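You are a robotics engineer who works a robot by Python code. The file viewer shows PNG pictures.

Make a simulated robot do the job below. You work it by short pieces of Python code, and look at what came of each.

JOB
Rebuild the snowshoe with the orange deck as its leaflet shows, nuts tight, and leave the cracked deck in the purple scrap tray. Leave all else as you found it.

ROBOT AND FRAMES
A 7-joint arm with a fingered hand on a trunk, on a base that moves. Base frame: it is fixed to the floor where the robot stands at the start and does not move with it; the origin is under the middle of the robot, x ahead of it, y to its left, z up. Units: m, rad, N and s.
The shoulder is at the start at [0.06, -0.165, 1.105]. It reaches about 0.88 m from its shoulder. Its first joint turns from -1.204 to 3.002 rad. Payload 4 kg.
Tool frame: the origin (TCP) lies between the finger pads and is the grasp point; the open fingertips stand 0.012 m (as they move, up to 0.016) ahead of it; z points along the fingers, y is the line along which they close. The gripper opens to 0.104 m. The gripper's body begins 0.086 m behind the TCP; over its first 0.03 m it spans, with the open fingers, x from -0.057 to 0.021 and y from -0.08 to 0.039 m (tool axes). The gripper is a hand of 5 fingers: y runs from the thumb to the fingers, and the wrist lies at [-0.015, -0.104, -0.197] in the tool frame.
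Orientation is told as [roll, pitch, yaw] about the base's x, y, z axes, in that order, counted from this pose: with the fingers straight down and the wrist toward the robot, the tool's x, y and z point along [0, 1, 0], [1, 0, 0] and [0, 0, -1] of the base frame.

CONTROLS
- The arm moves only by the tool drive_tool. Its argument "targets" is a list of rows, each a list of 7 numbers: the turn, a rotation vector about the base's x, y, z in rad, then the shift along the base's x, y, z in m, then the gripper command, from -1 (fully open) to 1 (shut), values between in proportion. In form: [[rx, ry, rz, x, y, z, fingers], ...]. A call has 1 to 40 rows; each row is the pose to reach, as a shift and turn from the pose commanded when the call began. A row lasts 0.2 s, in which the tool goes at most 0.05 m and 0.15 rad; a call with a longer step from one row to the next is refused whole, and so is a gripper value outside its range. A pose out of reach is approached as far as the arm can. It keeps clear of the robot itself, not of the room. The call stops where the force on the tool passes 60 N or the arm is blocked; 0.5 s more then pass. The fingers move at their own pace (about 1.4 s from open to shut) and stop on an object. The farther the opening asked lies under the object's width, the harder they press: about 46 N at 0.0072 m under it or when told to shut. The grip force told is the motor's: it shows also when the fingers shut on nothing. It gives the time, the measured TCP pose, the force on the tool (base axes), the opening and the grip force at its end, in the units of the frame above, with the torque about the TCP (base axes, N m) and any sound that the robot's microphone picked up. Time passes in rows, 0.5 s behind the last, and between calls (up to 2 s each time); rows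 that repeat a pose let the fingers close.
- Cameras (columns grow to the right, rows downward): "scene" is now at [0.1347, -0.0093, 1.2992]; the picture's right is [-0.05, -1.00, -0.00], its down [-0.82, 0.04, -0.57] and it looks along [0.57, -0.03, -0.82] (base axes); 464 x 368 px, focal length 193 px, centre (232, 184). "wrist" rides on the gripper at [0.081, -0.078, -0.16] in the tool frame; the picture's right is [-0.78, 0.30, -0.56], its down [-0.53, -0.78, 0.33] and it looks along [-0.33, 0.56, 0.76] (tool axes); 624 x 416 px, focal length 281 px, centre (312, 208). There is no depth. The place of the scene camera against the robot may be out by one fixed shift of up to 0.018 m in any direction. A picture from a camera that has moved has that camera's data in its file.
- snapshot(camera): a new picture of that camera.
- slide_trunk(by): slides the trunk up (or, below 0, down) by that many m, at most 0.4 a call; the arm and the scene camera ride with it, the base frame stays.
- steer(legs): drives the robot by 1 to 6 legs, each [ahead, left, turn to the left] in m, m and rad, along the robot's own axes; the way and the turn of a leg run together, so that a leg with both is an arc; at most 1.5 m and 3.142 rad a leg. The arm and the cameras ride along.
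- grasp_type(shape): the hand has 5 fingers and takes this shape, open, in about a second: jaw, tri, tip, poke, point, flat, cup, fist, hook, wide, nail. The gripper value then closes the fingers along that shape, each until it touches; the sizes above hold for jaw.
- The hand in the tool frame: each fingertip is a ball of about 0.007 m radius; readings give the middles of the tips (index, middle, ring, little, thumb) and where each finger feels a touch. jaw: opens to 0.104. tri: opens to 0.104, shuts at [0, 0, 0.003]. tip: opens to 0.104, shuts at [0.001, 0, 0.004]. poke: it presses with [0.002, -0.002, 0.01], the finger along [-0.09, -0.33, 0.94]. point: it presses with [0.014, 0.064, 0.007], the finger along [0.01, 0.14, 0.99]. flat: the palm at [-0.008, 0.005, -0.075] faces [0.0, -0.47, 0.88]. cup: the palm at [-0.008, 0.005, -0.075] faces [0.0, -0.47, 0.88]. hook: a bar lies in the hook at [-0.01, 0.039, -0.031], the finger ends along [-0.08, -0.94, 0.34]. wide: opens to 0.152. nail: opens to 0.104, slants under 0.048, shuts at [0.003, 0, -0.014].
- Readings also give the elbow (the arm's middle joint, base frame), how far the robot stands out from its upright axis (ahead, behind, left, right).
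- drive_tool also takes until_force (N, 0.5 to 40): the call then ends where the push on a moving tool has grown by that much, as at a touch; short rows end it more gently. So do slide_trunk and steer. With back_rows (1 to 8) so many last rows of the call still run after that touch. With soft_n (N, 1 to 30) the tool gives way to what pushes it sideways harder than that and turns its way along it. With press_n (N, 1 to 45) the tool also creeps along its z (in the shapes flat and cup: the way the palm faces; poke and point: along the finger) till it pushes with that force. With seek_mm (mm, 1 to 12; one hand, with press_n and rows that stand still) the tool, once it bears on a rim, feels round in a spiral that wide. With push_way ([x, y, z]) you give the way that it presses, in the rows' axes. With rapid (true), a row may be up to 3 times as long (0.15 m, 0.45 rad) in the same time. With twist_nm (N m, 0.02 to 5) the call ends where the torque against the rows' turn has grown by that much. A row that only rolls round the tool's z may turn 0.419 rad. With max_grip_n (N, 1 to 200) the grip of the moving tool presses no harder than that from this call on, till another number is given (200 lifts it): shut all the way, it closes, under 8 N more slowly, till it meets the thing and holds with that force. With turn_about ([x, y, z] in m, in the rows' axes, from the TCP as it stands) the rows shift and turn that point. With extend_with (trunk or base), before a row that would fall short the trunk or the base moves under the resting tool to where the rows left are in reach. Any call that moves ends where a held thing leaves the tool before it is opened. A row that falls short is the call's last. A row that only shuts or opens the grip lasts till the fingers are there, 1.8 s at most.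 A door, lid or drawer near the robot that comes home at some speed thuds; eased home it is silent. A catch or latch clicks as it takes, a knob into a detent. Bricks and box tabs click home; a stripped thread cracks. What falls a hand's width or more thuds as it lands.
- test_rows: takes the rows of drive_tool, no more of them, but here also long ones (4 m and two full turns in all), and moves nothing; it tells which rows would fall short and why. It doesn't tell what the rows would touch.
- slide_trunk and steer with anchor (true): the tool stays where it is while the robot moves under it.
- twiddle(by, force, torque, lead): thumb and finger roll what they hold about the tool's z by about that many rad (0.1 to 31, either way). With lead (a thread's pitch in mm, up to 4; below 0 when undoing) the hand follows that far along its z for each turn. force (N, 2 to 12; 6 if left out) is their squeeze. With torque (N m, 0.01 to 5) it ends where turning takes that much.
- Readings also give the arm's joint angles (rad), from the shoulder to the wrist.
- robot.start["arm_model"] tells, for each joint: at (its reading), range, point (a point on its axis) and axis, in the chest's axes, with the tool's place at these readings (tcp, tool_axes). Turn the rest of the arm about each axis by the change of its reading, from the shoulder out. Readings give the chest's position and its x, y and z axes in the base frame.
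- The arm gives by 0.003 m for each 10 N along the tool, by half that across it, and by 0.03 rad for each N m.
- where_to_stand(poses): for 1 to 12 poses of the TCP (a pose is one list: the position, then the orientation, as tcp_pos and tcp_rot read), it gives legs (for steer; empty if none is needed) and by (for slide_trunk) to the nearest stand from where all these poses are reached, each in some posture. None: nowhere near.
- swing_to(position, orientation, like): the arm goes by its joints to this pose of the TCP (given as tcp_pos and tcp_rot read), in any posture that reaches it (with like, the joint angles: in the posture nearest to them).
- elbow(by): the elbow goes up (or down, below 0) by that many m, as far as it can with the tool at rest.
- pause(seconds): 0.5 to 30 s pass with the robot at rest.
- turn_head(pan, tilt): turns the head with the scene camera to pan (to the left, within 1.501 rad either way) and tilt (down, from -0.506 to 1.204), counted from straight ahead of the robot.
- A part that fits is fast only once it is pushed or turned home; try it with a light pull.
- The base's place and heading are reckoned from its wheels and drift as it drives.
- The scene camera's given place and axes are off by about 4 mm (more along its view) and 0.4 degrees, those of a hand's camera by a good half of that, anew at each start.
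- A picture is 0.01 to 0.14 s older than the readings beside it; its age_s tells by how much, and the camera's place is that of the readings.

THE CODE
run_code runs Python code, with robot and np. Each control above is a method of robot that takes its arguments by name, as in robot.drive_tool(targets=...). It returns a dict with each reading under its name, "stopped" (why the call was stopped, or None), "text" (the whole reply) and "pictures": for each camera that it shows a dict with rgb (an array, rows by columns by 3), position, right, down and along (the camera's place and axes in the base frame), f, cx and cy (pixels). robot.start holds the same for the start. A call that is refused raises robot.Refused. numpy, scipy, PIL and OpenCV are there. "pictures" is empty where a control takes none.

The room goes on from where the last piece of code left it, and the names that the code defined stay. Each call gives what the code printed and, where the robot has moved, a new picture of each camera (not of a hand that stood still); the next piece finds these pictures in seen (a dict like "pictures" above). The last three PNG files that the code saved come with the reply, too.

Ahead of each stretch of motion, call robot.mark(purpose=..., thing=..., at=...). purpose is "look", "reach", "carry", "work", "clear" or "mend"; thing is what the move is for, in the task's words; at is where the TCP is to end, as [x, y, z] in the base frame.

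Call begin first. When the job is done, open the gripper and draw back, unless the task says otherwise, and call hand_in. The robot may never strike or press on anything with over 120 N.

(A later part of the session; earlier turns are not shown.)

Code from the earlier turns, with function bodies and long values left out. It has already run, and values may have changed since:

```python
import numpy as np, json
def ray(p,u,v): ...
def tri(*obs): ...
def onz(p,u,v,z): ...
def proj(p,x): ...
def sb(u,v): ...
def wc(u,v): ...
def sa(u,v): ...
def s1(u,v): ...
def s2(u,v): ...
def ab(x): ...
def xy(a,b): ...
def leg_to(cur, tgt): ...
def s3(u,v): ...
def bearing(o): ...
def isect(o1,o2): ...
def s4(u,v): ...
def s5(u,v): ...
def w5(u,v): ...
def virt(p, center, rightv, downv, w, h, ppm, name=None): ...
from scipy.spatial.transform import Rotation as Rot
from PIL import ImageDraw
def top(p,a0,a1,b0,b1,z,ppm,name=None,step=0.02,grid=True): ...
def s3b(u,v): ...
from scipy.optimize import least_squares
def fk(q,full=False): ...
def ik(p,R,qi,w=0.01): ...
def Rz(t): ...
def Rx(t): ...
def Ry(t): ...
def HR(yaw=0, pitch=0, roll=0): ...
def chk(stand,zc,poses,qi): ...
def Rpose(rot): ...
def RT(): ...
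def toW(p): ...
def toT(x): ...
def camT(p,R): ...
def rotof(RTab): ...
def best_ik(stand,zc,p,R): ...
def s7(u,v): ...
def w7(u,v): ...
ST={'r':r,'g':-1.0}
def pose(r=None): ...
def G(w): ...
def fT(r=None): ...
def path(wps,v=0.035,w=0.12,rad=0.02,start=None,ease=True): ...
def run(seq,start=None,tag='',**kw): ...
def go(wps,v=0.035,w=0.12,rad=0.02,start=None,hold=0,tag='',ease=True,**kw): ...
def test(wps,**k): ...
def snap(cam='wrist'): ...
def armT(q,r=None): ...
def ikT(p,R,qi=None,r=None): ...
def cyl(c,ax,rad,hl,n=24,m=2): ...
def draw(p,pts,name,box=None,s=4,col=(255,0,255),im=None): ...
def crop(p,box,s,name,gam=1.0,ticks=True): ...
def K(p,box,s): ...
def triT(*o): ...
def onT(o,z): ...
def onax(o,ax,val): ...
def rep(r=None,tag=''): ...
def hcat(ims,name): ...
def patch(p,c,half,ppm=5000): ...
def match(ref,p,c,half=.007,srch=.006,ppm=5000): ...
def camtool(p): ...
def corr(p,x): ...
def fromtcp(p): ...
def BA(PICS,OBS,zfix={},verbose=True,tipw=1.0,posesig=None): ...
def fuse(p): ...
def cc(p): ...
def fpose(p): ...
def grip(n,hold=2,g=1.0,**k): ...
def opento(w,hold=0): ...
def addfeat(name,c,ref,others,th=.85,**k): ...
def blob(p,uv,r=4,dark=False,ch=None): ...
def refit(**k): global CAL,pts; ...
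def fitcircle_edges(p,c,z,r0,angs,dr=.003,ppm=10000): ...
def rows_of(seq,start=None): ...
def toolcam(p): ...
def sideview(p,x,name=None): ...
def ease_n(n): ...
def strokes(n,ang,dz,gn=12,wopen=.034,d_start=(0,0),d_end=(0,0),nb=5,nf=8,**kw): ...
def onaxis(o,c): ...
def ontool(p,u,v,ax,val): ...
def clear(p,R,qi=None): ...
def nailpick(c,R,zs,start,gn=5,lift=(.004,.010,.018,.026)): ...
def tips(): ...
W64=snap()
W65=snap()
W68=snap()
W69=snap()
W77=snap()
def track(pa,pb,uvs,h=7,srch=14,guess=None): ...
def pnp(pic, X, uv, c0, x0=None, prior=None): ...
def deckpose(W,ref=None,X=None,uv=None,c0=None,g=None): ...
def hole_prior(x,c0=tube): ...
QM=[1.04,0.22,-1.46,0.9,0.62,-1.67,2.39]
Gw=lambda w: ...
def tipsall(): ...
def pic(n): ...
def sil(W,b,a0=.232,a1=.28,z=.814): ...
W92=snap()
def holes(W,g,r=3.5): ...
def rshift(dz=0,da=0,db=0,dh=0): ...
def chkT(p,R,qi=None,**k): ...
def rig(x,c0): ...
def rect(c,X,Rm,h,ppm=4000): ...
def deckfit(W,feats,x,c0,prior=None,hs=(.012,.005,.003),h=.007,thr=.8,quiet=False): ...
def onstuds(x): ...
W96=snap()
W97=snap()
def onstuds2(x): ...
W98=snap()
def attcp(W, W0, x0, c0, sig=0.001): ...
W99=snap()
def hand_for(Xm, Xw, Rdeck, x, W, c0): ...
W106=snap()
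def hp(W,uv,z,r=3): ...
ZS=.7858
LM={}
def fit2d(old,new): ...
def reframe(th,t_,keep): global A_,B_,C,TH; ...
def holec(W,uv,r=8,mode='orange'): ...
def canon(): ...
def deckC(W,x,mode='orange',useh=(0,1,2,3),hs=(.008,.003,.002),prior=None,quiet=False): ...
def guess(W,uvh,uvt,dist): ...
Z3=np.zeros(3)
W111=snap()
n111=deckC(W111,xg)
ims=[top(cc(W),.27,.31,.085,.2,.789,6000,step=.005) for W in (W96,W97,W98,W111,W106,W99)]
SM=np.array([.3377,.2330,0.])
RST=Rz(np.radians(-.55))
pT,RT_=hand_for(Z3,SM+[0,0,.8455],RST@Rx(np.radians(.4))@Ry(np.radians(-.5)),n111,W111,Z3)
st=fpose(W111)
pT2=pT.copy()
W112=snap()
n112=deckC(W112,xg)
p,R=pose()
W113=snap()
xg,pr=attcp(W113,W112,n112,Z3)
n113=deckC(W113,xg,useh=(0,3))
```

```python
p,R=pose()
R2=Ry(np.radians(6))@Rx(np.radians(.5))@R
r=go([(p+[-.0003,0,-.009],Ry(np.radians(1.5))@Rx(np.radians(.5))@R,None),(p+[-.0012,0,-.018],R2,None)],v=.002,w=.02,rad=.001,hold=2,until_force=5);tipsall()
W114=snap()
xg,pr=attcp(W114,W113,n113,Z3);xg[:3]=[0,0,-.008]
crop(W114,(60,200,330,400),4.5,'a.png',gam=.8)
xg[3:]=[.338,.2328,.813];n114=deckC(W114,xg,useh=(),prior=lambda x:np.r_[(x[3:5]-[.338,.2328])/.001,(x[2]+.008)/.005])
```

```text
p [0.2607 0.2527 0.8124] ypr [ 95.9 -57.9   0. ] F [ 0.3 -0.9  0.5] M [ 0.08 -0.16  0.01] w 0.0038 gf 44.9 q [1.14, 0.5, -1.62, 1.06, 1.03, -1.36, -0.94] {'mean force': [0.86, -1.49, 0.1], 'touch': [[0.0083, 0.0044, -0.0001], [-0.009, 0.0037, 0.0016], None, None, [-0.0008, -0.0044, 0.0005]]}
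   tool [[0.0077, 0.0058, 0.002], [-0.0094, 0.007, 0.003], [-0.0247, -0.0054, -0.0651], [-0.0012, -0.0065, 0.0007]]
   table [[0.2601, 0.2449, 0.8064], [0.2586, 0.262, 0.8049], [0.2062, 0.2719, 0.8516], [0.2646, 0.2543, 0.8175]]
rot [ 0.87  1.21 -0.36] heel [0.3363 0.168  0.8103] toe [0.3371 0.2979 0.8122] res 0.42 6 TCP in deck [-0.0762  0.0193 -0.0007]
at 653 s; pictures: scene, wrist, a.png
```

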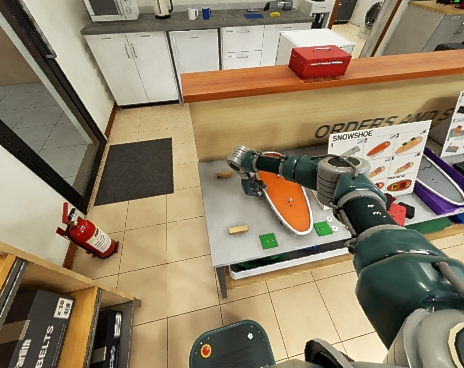

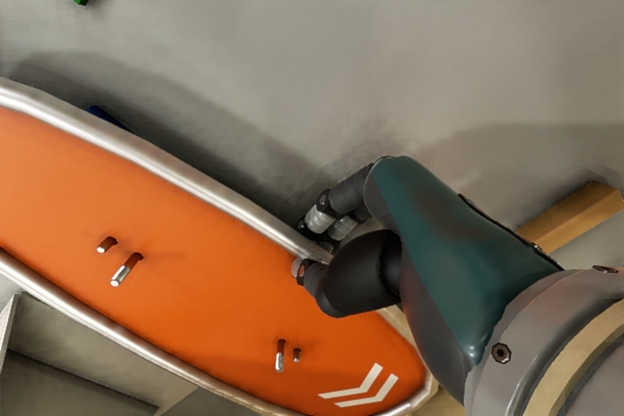

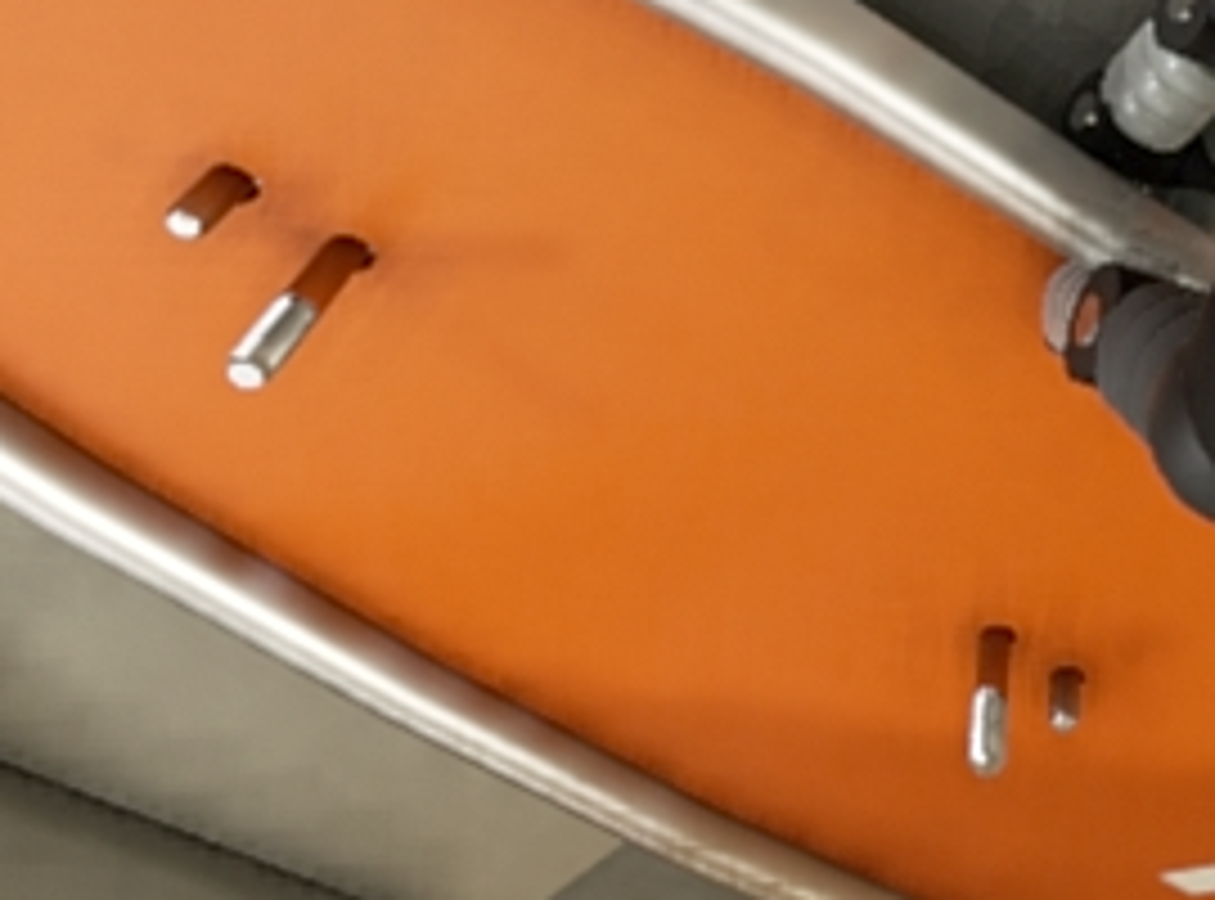

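```python
p,R=pose()
robot.mark(purpose='clear',thing='orange deck',at=toW([.225,.25,.86]).tolist())
opento(.024,1)
r=go([(p-R@np.array([0,0,.014]),R,None),(p-R@np.array([0,0,.032])+[0,0,.004],R,None),(p-R@np.array([0,0,.04])+[0,-.005,.03],Ry(np.radians(8))@R,None)],v=.009,rad=.004)
W115=snap();crop(W115,(0,100,440,416),3,'a.png',gam=.8)
Q0=[0.9,1.0,-1.8,1.9,0.1,-1.0,1.5]
for nm,p_,R_,q_ in [('spH',[.21,.043,.778],HR(0,1.4,0),Q0),('spT',[.428,.043,.778],HR(0,1.4,0),Q0),('heel-90',[.337,.168,.81],HR(-90,1.4,5),QM),('toe-90',[.338,.298,.81],HR(-90,1.4,5),QM),('toe-114',[.338,.298,.84],HR(-114),QM),('bindH',[.578,.048,.8065],HR(0,0,-9.5),Q0),('bindHhome',[.3377,.1375,.8433],HR(90,0,-9.5),None),('bindT',[.7027,.0558,.831],HR(-45,0,5),QM),('bindThome',[.34,.3263,.847],HR(-90,0,5),QM),('padT',[.7009,.0497,.7937],HR(-45,0,5),QM),('padH',[.7893,.0478,.7936],HR(-45,0,5),QM),('nut',[.5245,.027,.7923],HR(20),Q0)]:
    print(nm,clear(p_,R_,q_))
```

```text
open p [0.261  0.2529 0.8119] ypr [ 96.1 -57.5   0.3] F [0.6 0.3 2.9] M [0.05 0.04 0.01] w 0.0239 gf 0.2 q [1.13, 0.51, -1.62, 1.06, 1.03, -1.36, -0.94] {'mean force': [0.2, -0.04, 0.7], 'touch': [None, [-0.0076, 0.0389, -0.0024], None, None, None]}
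 p [0.2287 0.2432 0.865 ] ypr [ 95.2 -49.6  -1.3] F [-0.6  0.4  0.8] M [ 0.01 -0.01  0.01] w 0.0233 gf 0.0 q [1.2, 0.6, -1.55, 1.27, 1.13, -1.42, -0.9] {}
spH {'err': 0.0, 'leaf': 0.258, 'slab': 0.425, 'q': [0.79, 1.17, -1.79, 2.08, -0.1, -0.93, 1.74], 'm': 0.44}
spT {'err': 0.0, 'leaf': 0.14, 'slab': 0.425, 'q': [0.76, 1.5, -1.75, 1.73, -0.35, -0.26, 1.95], 'm': 0.79}
heel-90 {'err': 0.0, 'leaf': 0.163, 'slab': 0.197, 'q': [0.92, 0.91, -1.47, 1.57, 0.63, -1.61, 2.46], 'm': 0.4}
toe-90 {'err': 0.0, 'leaf': 0.167, 'slab': 0.135, 'q': [1.05, 0.58, -1.43, 0.94, 0.65, -1.45, 2.17], 'm': 0.56}
toe-114 {'err': 0.0, 'leaf': 0.17, 'slab': 0.077, 'q': [1.14, 0.37, -1.32, 0.5, 0.77, -1.63, 2.2], 'm': 0.37}
bindH {'err': 0.0001, 'leaf': 0.145, 'slab': 0.402, 'q': [1.01, 1.56, -1.93, 1.42, 0.15, -0.01, 1.35], 'm': 0.64}
bindHhome {'err': 0.0, 'leaf': 0.069, 'slab': 0.234, 'q': [0.72, 1.21, -1.14, 1.38, 2.11, -1.01, -1.82], 'm': 0.76}
bindT {'err': 0.0001, 'leaf': 0.121, 'slab': 0.335, 'q': [0.54, 1.48, -1.35, 1.03, 1.75, -0.21, 0.44], 'm': 1.0}
bindThome {'err': 0.0, 'leaf': 0.163, 'slab': 0.087, 'q': [1.12, 0.55, -1.4, 0.85, 0.69, -1.46, 2.07], 'm': 0.55}
padT {'err': 0.0001, 'leaf': 0.108, 'slab': 0.357, 'q': [0.19, 1.37, -0.94, 0.94, 1.71, -0.21, 0.36], 'm': 0.9}
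padH {'err': 0.0158, 'leaf': 0.109, 'slab': 0.359, 'q': [0.68, 1.07, -1.92, 0.12, 0.17, 0.54, 2.38], 'm': 0.09}
nut {'err': 0.0, 'leaf': 0.147, 'slab': 0.421, 'q': [0.85, 1.53, -1.82, 1.35, 0.07, 0.37, 1.25], 'm': 0.74}
at 657 s; pictures: scene, wrist, a.png
```

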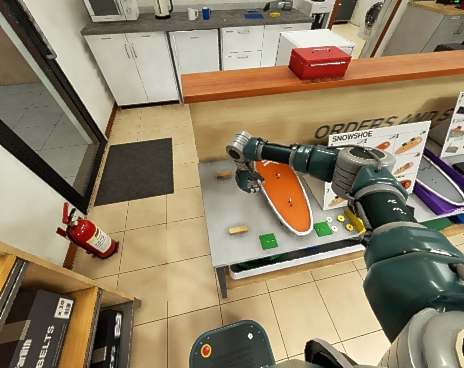

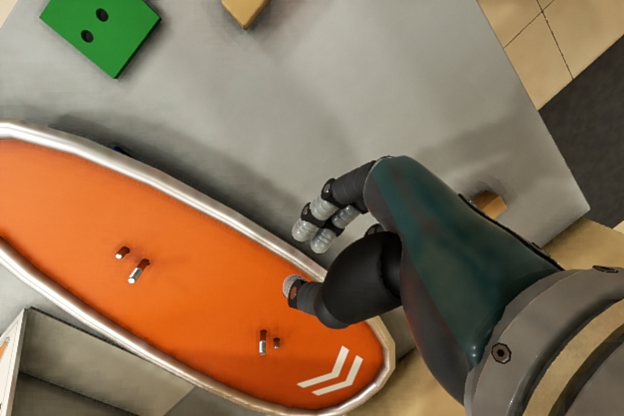

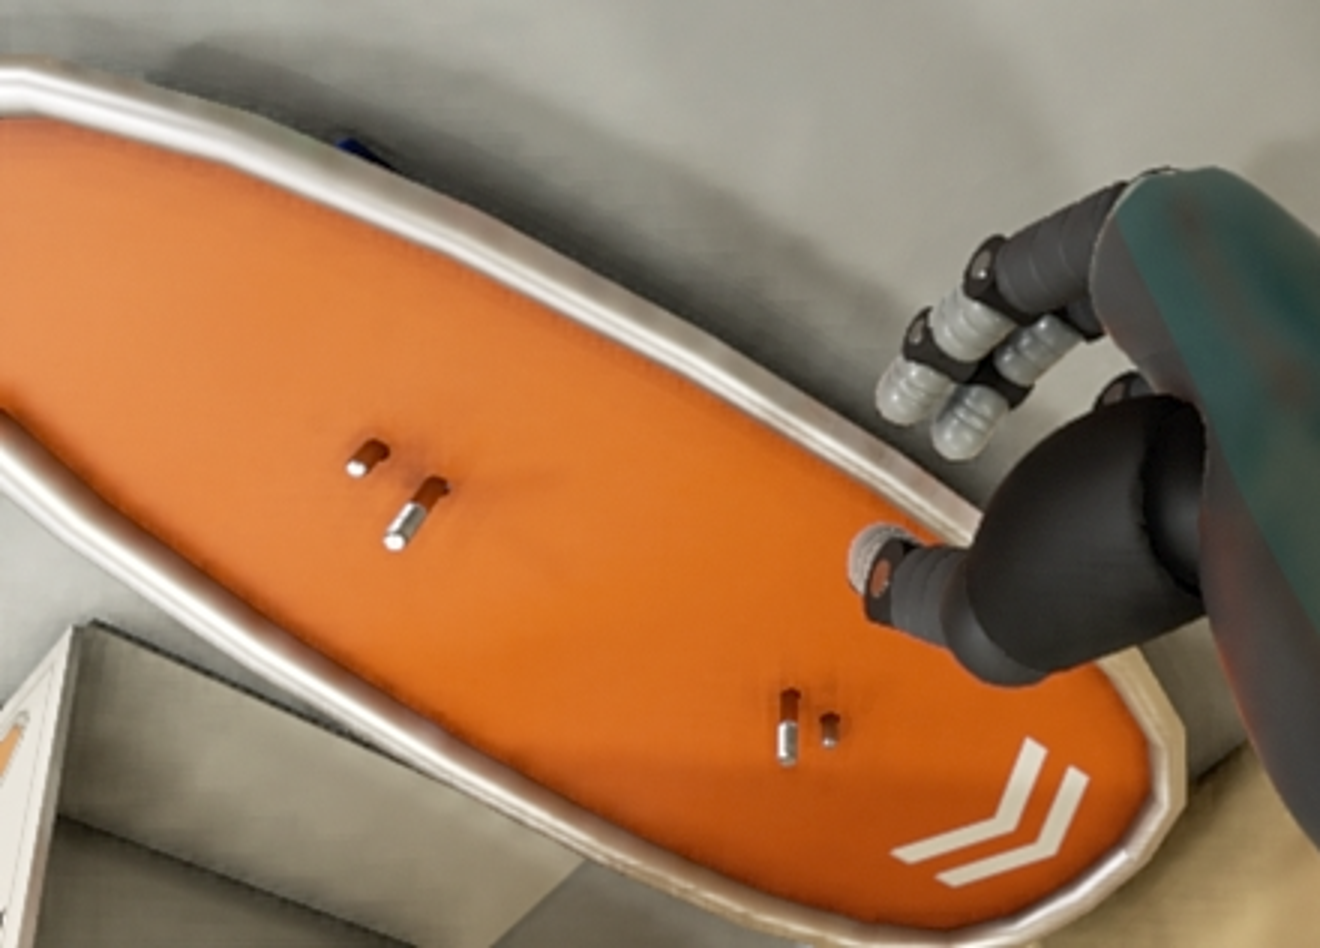

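```python
def sp_holes(W,uvs,z,r=8): return np.array([onT((cc(W),*holec(W,uv,r,'green')),z) for uv in uvs])
_hc=holec
def holec(W,uv,r=8,mode='orange'):
    a=np.asarray(W['rgb']).astype(float);u,v=uv
    for it in range(4):
        U,V=np.meshgrid(np.arange(int(u)-r-2,int(u)+r+3),np.arange(int(v)-r-2,int(v)+r+3));d=np.hypot(U+.5-u,V+.5-v);px=a[V,U]
        s={'orange':px[...,0]-px[...,2],'green':px[...,1]-px[...,0],'yellow':px[...,1]-px[...,2],'red':px[...,0]-px[...,1]}.get(mode,px.mean(2))
        bg=np.median(s[(d>r-1)&(d<r+1)]);w=np.clip((bg-s)/bg*2.5-.5,0,1)*(d<r-.5)
        u,v=((U+.5)*w).sum()/w.sum(),((V+.5)*w).sum()/w.sum()
    return np.array([u,v])
hcat([top(cc(W),.17,.25,.005,.08,ZS,6000,step=.005) for W in (W115,W92,W69)],'t.png')
Rq=HR(0,1.4,2)
robot.mark(purpose='reach',thing='heel spacer',at=toW([.207,.0425,.778]).tolist())
r=robot.grasp_type(shape='nail');ST['r']=r;ST['g']=-1
wps=[([.215,.12,.86],HR(35,-15,1),G(.06)),([.207,.043,.825],Rq,G(.0485)),([.207,.043,.80],Rq,G(.0485))]
test(wps,v=.035,w=.12)
r=go(wps,v=.035,w=.12,rad=.015,hold=1);tips()
W116=snap();print(fpose(W116)[0])
top(cc(W116),.17,.25,.005,.08,ZS,8000,'b.png',step=.005);crop(W116,(200,150,400,380),4,'a.png',gam=.8)
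```

```text
every row is in reach
fingertips at the last pose, as now bent (base frame): [[0.594, -0.222, 0.797], [0.614, -0.281, 0.842], [0.631, -0.282, 0.854], [0.642, -0.281, 0.86], [0.611, -0.336, 0.796]]
 p [0.2049 0.044  0.7995] ypr [-0.2  1.1  2. ] F [-0.6 -0.1 -0.2] M [-0.   -0.03  0.01] w 0.0483 gf 0.1 q [0.34, 1.18, -1.22, 2.14, 0.0, -0.92, 1.48] {}
   index [0.2041 0.0742 0.814 ] thumb [0.2044 0.0116 0.8133] dist 0.0626
[0.20490774 0.04441163 0.79974031]
at 662 s; pictures: scene, wrist, t.png, b.png, a.png
```

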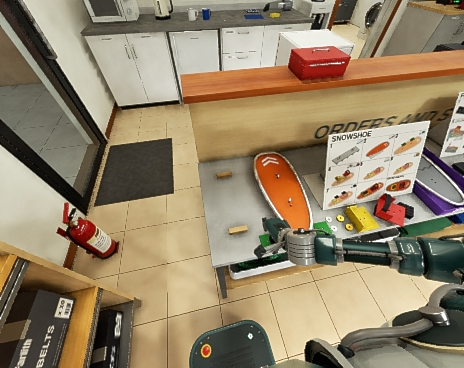

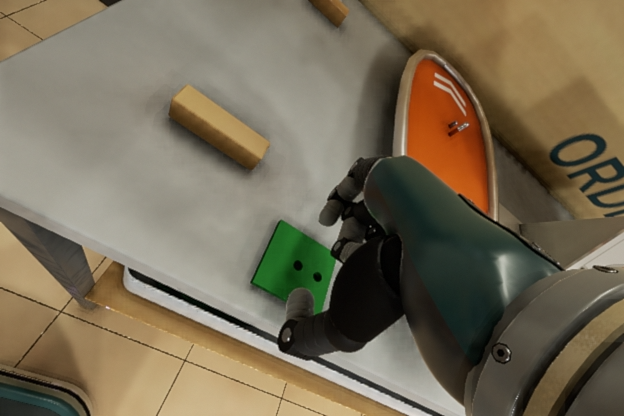

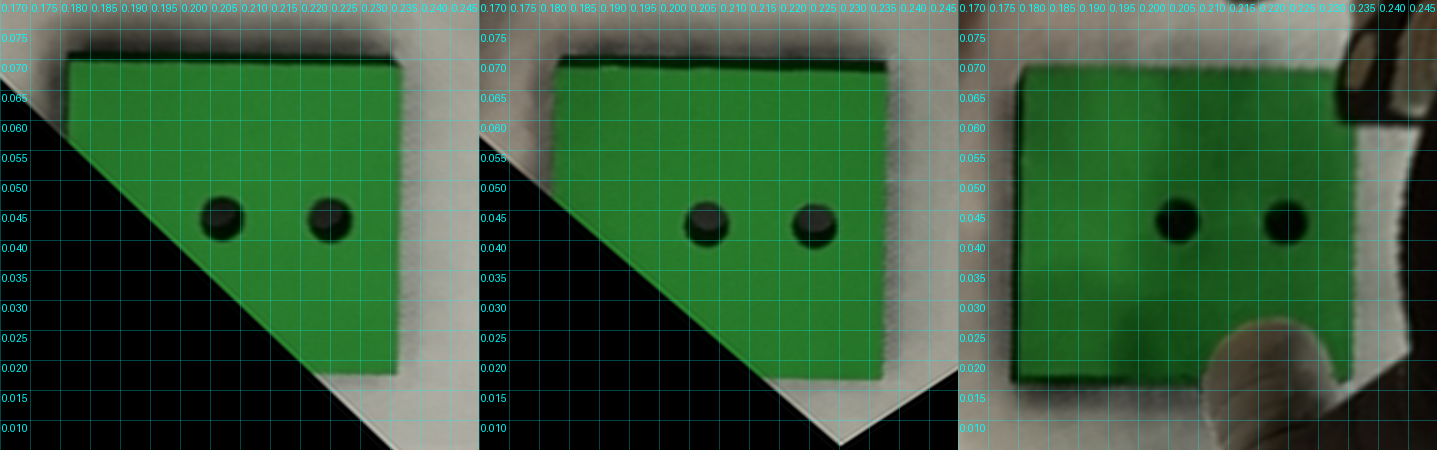

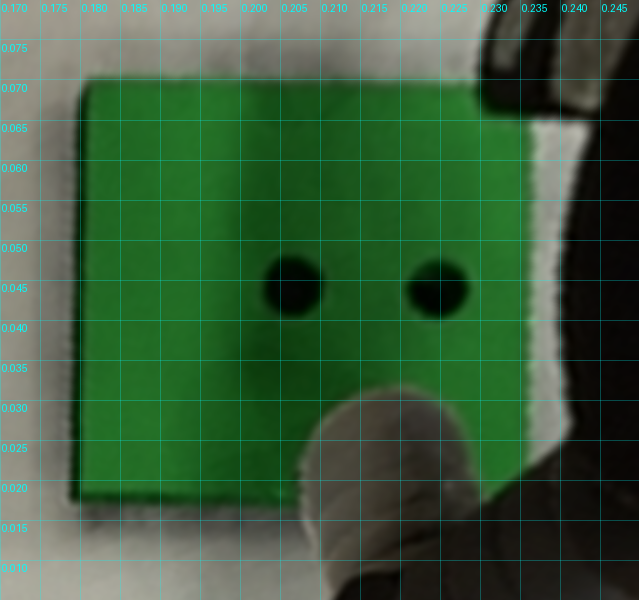

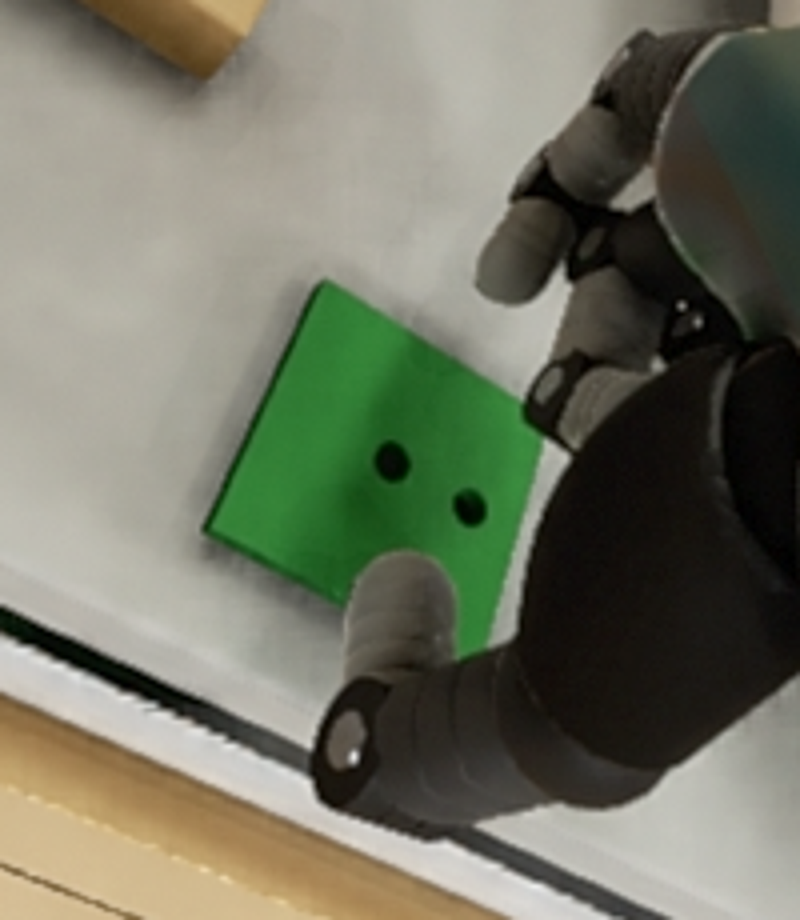

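```python
def rel(W,uv,z,mode='green',r=8):
    X=onT((cc(W),*holec(W,uv,r,mode)),z);p,R=fpose(W);return X,(X-p).round(4)
print('W77',rel(W77,(312,253),ZS),'W68',rel(W68,proj(cc(W68),toW(LM['spH_stud'])),ZS))
p,R=pose();Rq=HR(-.8,1.4,2)
r=go([(p+[0,-.0005,-.013],Rq,None)],v=.003,rad=.001,hold=1)
W117=snap();print(fpose(W117)[0],rel(W117,proj(cc(W117),toW([.2065,.044,ZS])),ZS))
```

```text
W77 (array([0.4278, 0.0456, 0.7858]), array([-0.0003,  0.0025,  0.0075])) W68 (array([0.2088, 0.0445, 0.7858]), array([-0.0036,  0.0011,  0.0077]))
 p [0.2053 0.0427 0.7863] ypr [-0.6  1.5  1.9] F [-0.8 -0.1  0. ] M [ 0.02 -0.02 -0.02] w 0.0483 gf 0.1 q [0.34, 1.17, -1.25, 2.11, -0.04, -0.92, 1.52] {}
[0.20535955 0.04245196 0.78605872] (array([0.2063, 0.0426, 0.7858]), array([ 0.0009,  0.0001, -0.0003]))
at 664 s; pictures: scene, wrist
```

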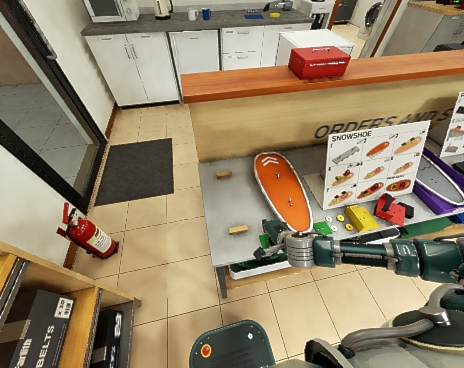

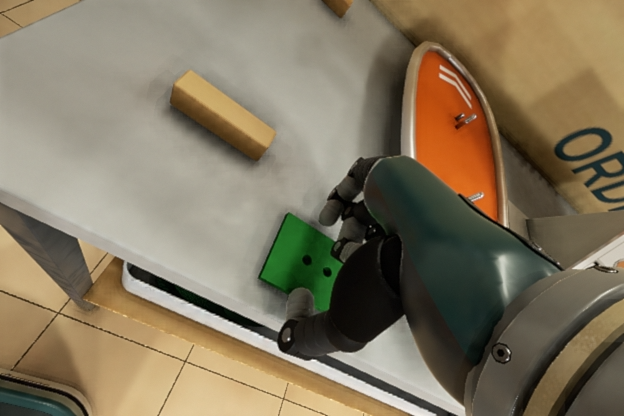

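```python
def nail_down(d,zs=.7783):
    p,R=pose()
    r=go([(p+[d[0],d[1],-.002],R,None),([p[0]+d[0],p[1]+d[1],zs-.004],R,None)],v=.003,rad=.001,until_force=3)
    r=robot.drive_tool(targets=[[0,0,0,0,0,0,ST['g']]]*4,press_n=3);ST['r']=r;rep()
    return snap()
W118=nail_down([.001,-.0005]);print(fpose(W118)[0],rel(W118,proj(cc(W118),toW([.2065,.043,ZS])),ZS))
crop(W118,(230,150,400,350),5,'a.png',gam=.7)
if fpose(W118)[0][2]<.7795:
    grip(5,hold=3,press_n=3.5);p,R=pose()
    robot.mark(purpose='carry',thing='heel spacer',at=toW([.3375,.167,.808]).tolist())
    run([(p+[0,0,z],R,1.) for z in (.003,.008,.015,.023,.031)]);tips()
    W119=snap();hcat([crop(W,(230,150,400,350),4,None,gam=.7) for W in (W118,W119)],'a.png')
```

```text
p [0.2057 0.0418 0.7768] ypr [-0.6  1.5  1.9] F [0.2 0.6 2.4] M [ 0.02 -0.01  0.  ] w 0.0484 gf 0.1 q [0.33, 1.15, -1.25, 2.08, -0.07, -0.9, 1.53] {'touch': [[0.0006, 0.0257, -0.0085], None, None, None, [0.0, -0.0249, -0.0108]]}
 p [0.2061 0.0414 0.7752] ypr [-0.6  1.4  2. ] F [ 0.5 -0.3  2.7] M [-0.02  0.02 -0.03] w 0.0487 gf 0.1 q [0.33, 1.15, -1.25, 2.08, -0.07, -0.9, 1.53] {'mean force': [0.35, -0.27, 2.08], 'touch': [[0.0011, 0.0267, -0.0094], None, None, None, [-0.0012, -0.0261, -0.0084]]}
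[0.20568861 0.04137386 0.77459828] (array([0.2066, 0.0418, 0.7858]), array([0.0009, 0.0004, 0.0112]))
grip p [0.2063 0.0416 0.7753] ypr [-0.5  1.5  1.9] F [-0.4 -0.2  3.4] M [ 0.05  0.02 -0.01] w 0.0461 gf 5.2 q [0.32, 1.15, -1.25, 2.08, -0.07, -0.9, 1.53] {'mean force': [0.12, -0.3, 3.68], 'touch': [[0.0002, 0.026, -0.01], None, None, None, [-0.0008, -0.0264, -0.0113]]}
 p [0.2045 0.0417 0.805 ] ypr [-0.5  1.5  1.9] F [ 0.4 -0.3 -0.1] M [-0.   -0.01  0.  ] w 0.0459 gf 4.5 q [0.35, 1.2, -1.23, 2.16, -0.01, -0.94, 1.5] {'touch': [[-0.0032, 0.027, -0.0061], None, None, None, [-0.0007, -0.0252, -0.0076]]}
   index [0.2038 0.0712 0.8183] thumb [0.2035 0.0115 0.8181] dist 0.0597
at 670 s; pictures: scene, wrist, a.png
```

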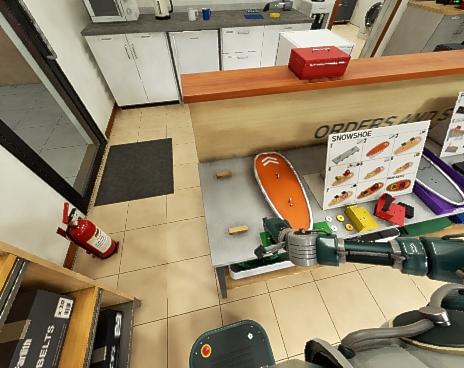

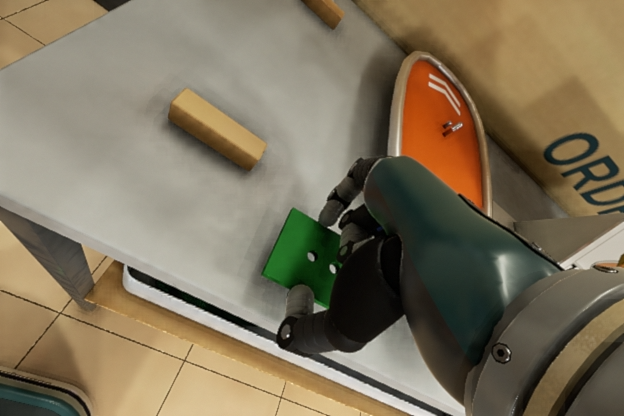

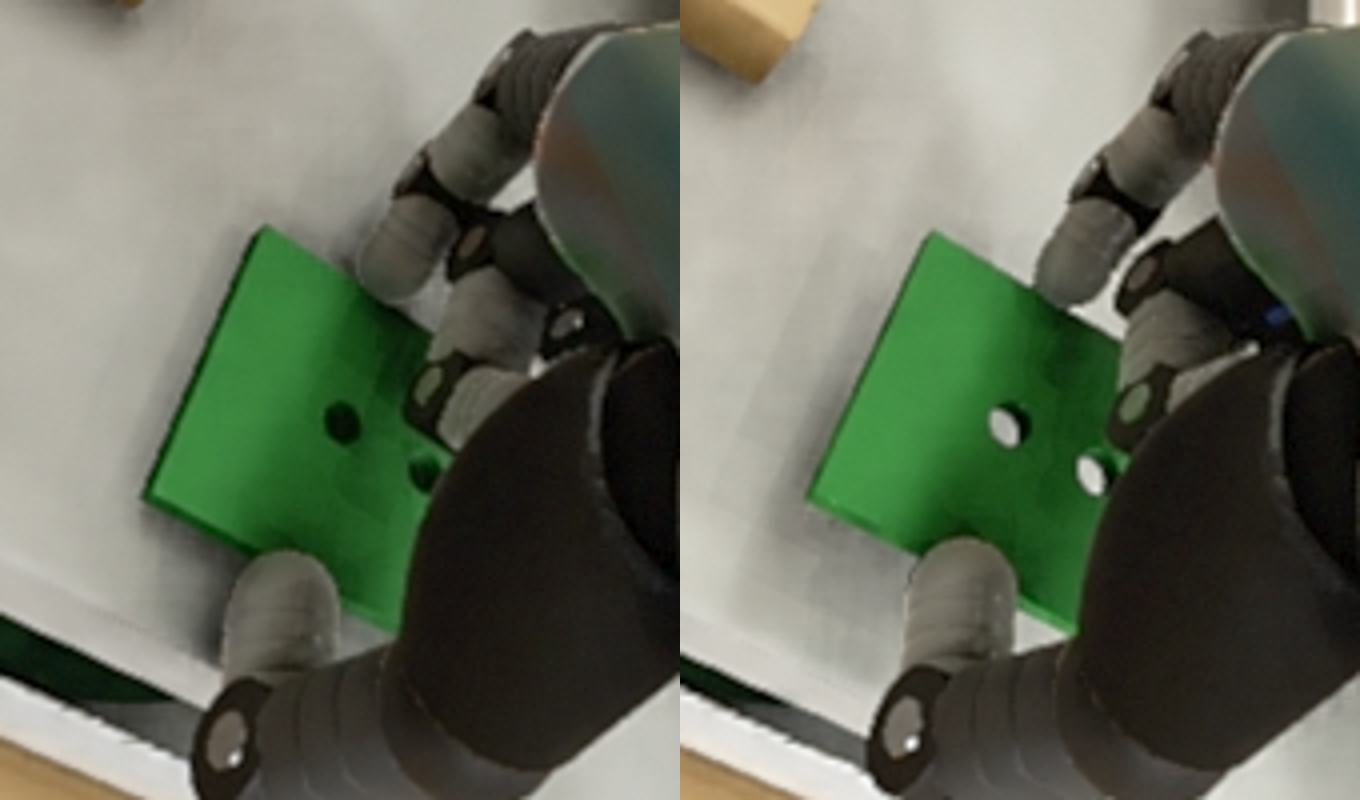

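```python
def tool_pnp(W,X,UV,x0,prior=None):
    c=toolcam(W);X=np.array(X,float)
    def f(x):
        Y=X@Rot.from_rotvec(x[:3]).as_matrix().T+x[3:];r=np.concatenate([proj(c,y)-w for y,w in zip(Y,UV)])
        return r if prior is None else np.r_[r,prior(x)]
    s=least_squares(f,x0,loss='soft_l1',f_scale=.5,x_scale=[1,1,1,.1,.1,.1]);print('in tool: rot',np.degrees(s.x[:3]).round(1),'pos',s.x[3:].round(4),'res',np.std(s.fun).round(2));return s.x
hs_=holec(W119,(312,256.5),8,'green');hp_=holec(W119,(333.5,268.5),7,'green');print(hs_,hp_)
xs=tool_pnp(W119,[[0,0,0],[-.018,0,0],[.0263,.026,0],[.0263,-.026,0]],[hs_,hp_,(293,207.7),(262.3,273)],[0,0,0,0,0,-.009],prior=lambda x:[(x[5]+.009)/.001])
def tipof(W,X,r=4): return blob(W,proj(cc(W),toW(X)),r)
for nm,X in [('heel',[.3375,.1682,.8372]),('toe',[.3385,.298,.8372])]:
    ims=[]
    for W in (W114,W115,W117,W119):
        u,v=proj(cc(W),toW(X));im=crop(W,(int(u)-15,int(v)-15,int(u)+15,int(v)+15),10,None);d=ImageDraw.Draw(im);x_,y_=(u-int(u)+15)*10,(v-int(v)+15)*10;d.ellipse([x_-3,y_-3,x_+3,y_+3],fill=(0,0,255));ims.append(im)
    hcat(ims,nm+'.png')
Rs_=HR(-90.5,1.4,3)
hov=np.array([.3375,.1682,.86])-Rs_@xs[3:]
wps=[([.23,.065,.85],HR(-18,1.4,2),None),([.325,.155,.855],HR(-85,1.4,3),None),([*hov[:2],.848],Rs_,None)]
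r=go(wps,v=.03,w=.1,rad=.015,hold=1)
W120=snap();print(fpose(W120)[0],hov);crop(W120,(100,80,420,380),3.4,'a.png',gam=.8)
```

```text
[312.67626728 256.43266769] [334.82109308 269.50717336]
in tool: rot [ 1.9 -7.8  2.2] pos [ 0.0006  0.0001 -0.009 ] res 0.14
 p [0.3395 0.1679 0.847 ] ypr [-90.5   1.2   3.1] F [ 0.3 -0.2  0.1] M [-0.02 -0.02  0.03] w 0.0461 gf 5.0 q [0.58, 0.83, -0.86, 1.64, 0.38, -1.86, 2.16] {'touch': [[-0.0052, 0.0272, -0.0067], None, None, None, [-0.002, -0.0253, -0.0074]]}
[0.33858041 0.16759075 0.84630362] [0.33760641 0.16807693 0.85098226]
at 674 s; pictures: scene, wrist, heel.png, toe.png, a.png
```

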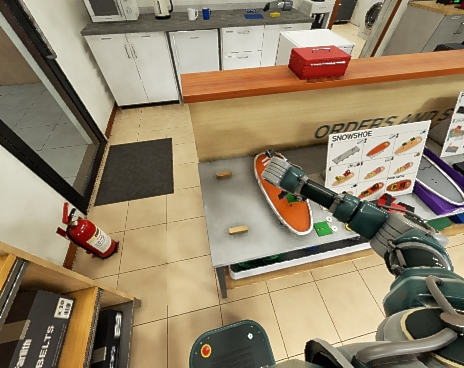

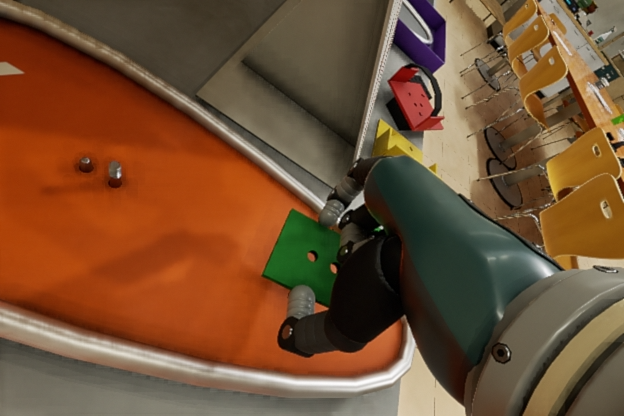

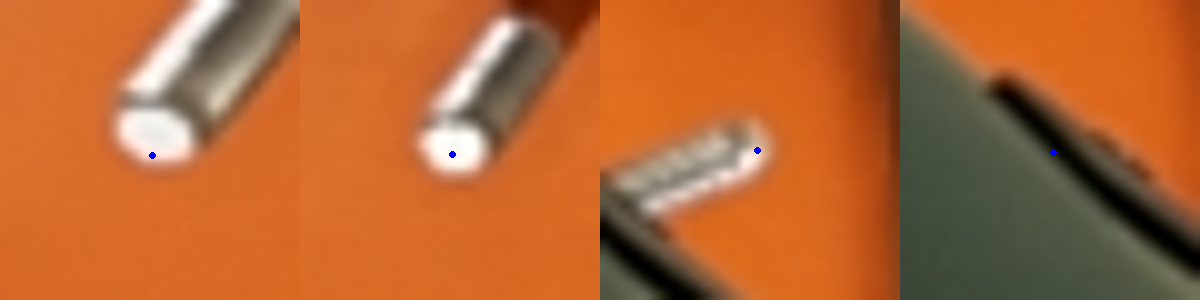

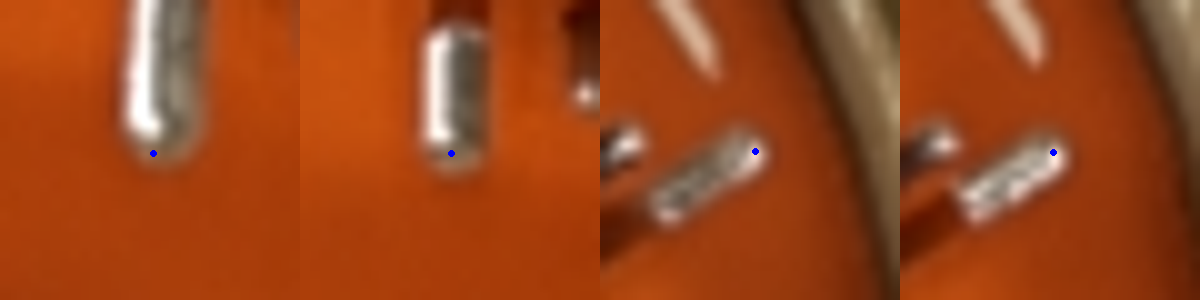

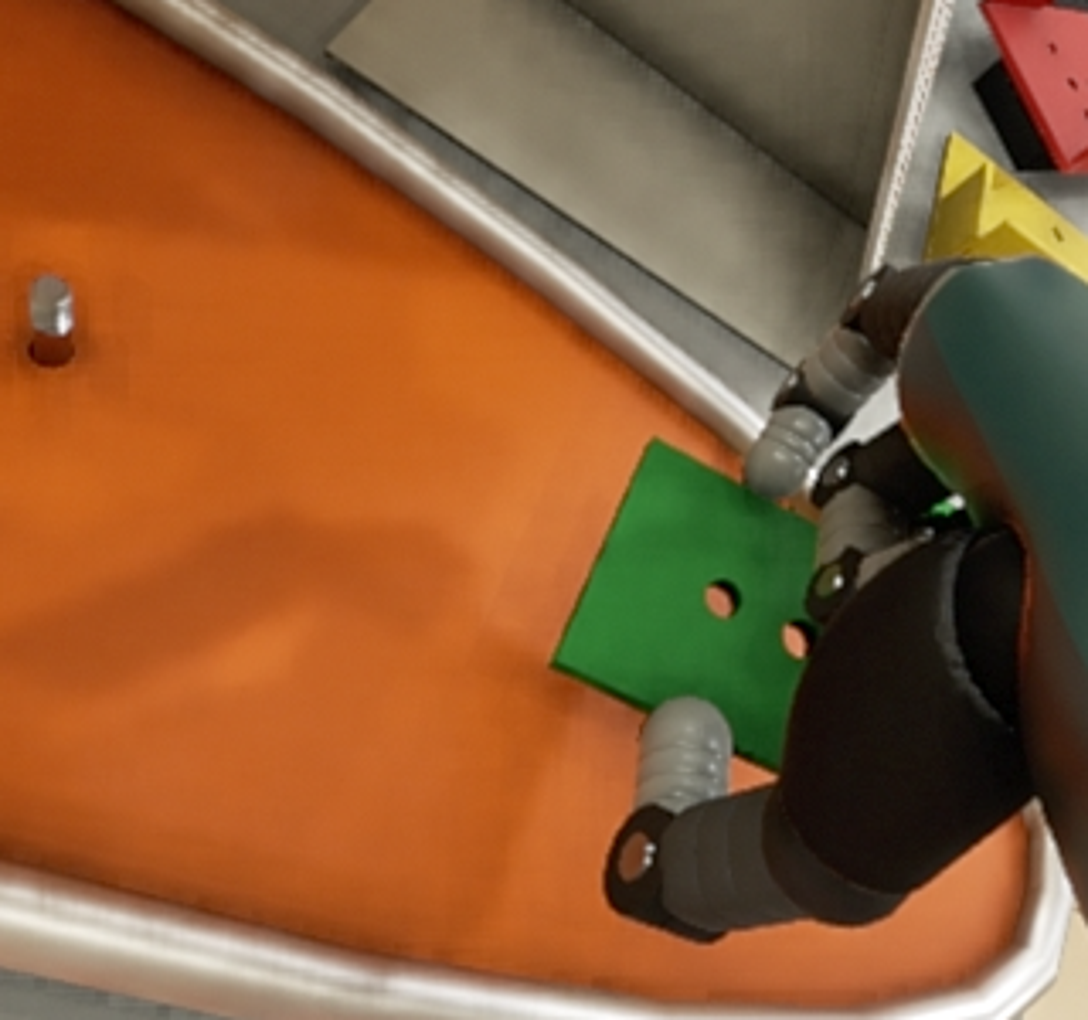

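```python
def stud_seen(W,X,z=.8365,name=None,w=.012):
    return top(cc(W),X[0]-w,X[0]+w,X[1]-w,X[1]+w,z,14000,name,step=.002)
SH_=np.array([.3373,.1682]);STo_=np.array([.3384,.298])
Rs_=HR(-88.8,1.4,5)
st=fpose(W120);tg=np.r_[SH_,.8455]-Rs_@xs[3:];print(tg-st[0])
p,R=pose()
r=go([([p[0],p[1]+.0003,tg[2]],Rs_,None)],v=.003,w=.02,rad=.001,hold=1)
W121=snap();p,R=fpose(W121)
hs_=holec(W121,hs_,8,'green');hp_=holec(W121,hp_,7,'green');print(hs_,hp_)
print('hole',(p+R@xs[3:]).round(4),'pin hole',(p+R@(xs[3:]+Rot.from_rotvec(xs[:3]).apply([-.018,0,0]))).round(4))
hcat([stud_seen(W120,STo_),stud_seen(W121,STo_),stud_seen(W121,STo_,.8125),stud_seen(W121,STo_+[0,.018],.8215)],'t.png')
```

```text
[-0.00117702  0.0008041  -0.00982012]
 p [0.3398 0.1685 0.8364] ypr [-88.9   1.6   4.9] F [ 0.2  0.1 -0.1] M [0.   0.02 0.01] w 0.0461 gf 5.1 q [0.55, 0.84, -0.87, 1.65, 0.35, -1.8, 2.18] {'touch': [[-0.0037, 0.0268, -0.0065], None, None, None, [-0.0023, -0.025, -0.0066]]}
[312.42544847 256.40307619] [336.07544957 268.61832161]
hole [0.3386 0.1677 0.8449] pin hole [0.3383 0.1497 0.8458]
at 675 s; pictures: scene, wrist, t.png
```

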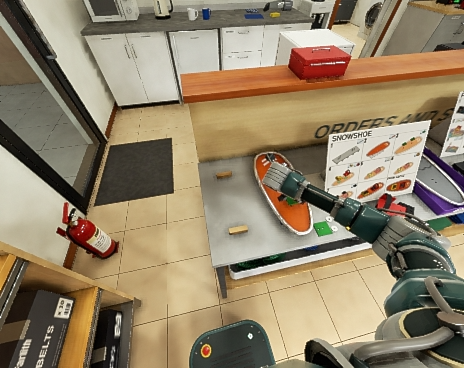

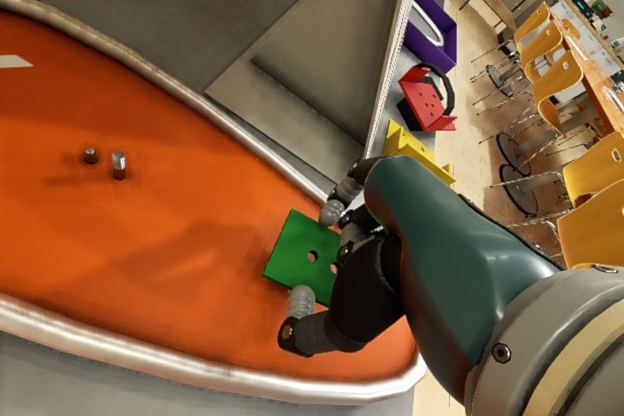

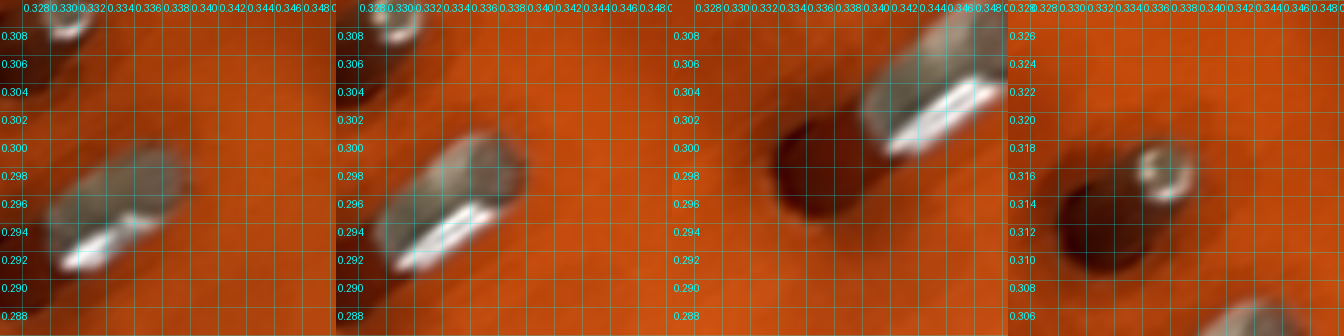

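```python
p,R=pose()
r=go([(p+[-.0018,.0003,-.001],R,None),(p+[-.0018,.0003,-.012],R,None)],v=.0015,rad=.0005,hold=1,until_force=2.5)
W122=snap();print(fpose(W122)[0]);crop(W122,(230,170,400,340),6,'a.png',gam=.8)
```

```text
p [0.3363 0.1677 0.835 ] ypr [-89.1   1.4   4.9] F [ 0.5 -0.6  0.6] M [0.01 0.01 0.03] w 0.045 gf 5.0 q [0.55, 0.83, -0.87, 1.65, 0.34, -1.8, 2.18] {'stopped': "stopped in row 5: the force on the tool changed by as much as was asked; the commanded pose now lies on the row's line, as far along as the tool got", 'touch': [[-0.0025, 0.0279, -0.0087], None, None, None, [-0.0017, -0.0239, -0.007]]}
[0.33626135 0.16755233 0.83519868]
at 677 s; pictures: scene, wrist, a.png
```

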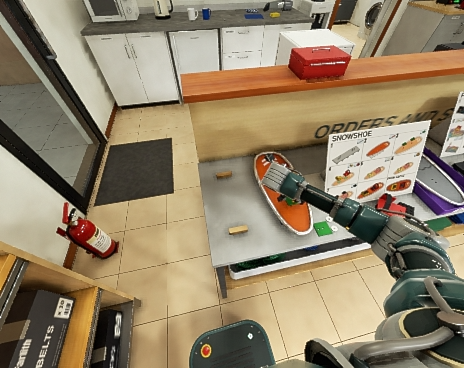

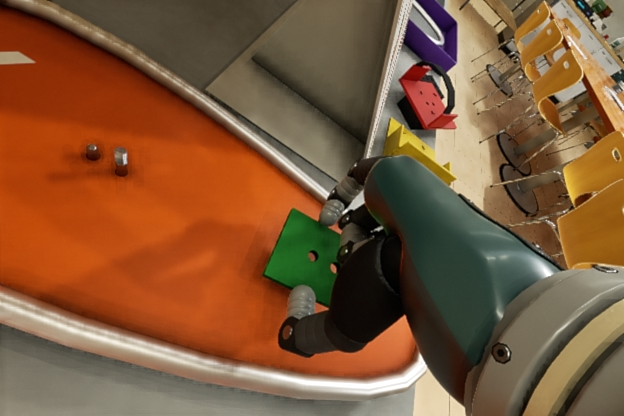

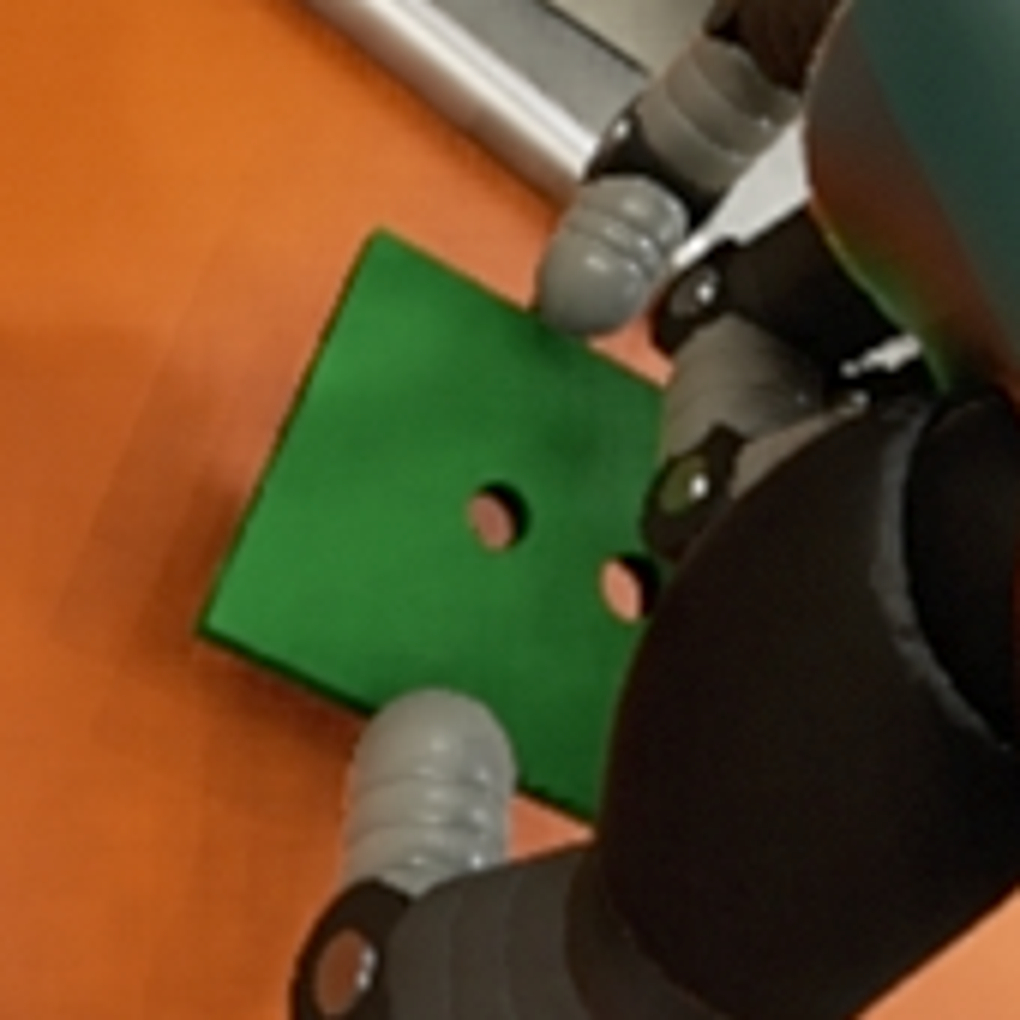

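```python
hs_=holec(W122,(313,256),8,'green');print(hs_)
xs=tool_pnp(W122,[[0,0,0],[-.018,0,0],[.0263,.026,0],[.0263,-.026,0]],[hs_,(335.3,268.2),(293.3,208),(263.3,274.3)],xs,prior=lambda x:[(x[5]+.0068)/.0005])
p,R=fpose(W122);print('hole',(p+R@xs[3:]).round(4))
hcat([stud_seen(W122,STo_),stud_seen(W122,STo_+[0,.018],.8215)],'t.png')
# the same reading in the pictures where this spacer sat on the stud
for W in (W64,W65):
    c=cc(W);print(fpose(W)[0].round(4))
```

```text
[312.86453608 256.28350515]
in tool: rot [-0.8 -8.9  0.7] pos [-0.0008  0.0016 -0.0068] res 0.15
hole [0.3377 0.1662 0.8419]
[0.337  0.1648 0.806 ]
[0.3371 0.1643 0.8175]
at 677 s; pictures: t.png
```

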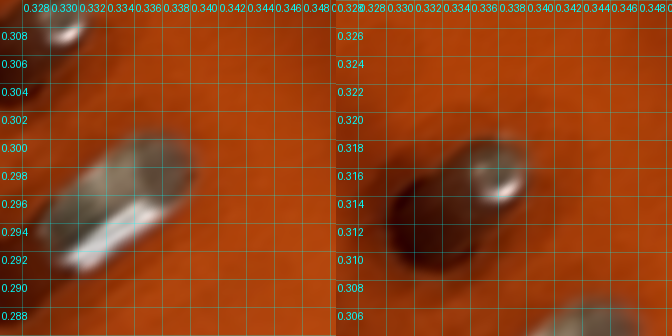

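```python
p,R=pose()
r=go([(p+[-.0002,.0018,0.0003],R,None),(p+[-.0002,.0018,-.011],R,None)],v=.0015,rad=.0005,hold=1,until_force=2.5)
W123=snap();print(fpose(W123)[0]);crop(W123,(230,170,400,340),6,'a.png',gam=.8)
```

```text
p [0.3364 0.1703 0.8335] ypr [-89.1   1.6   5. ] F [-1.8  1.  -0.6] M [ 0.    0.   -0.02] w 0.0447 gf 4.5 q [0.56, 0.82, -0.87, 1.64, 0.34, -1.8, 2.18] {'stopped': "stopped in row 5: the force on the tool changed by as much as was asked; the commanded pose now lies on the row's line, as far along as the tool got", 'touch': [[-0.003, 0.0272, -0.0091], None, None, None, [-0.0019, -0.0256, -0.0064]]}
[0.33633503 0.16935021 0.83358062]
at 678 s; pictures: scene, wrist, a.png
```

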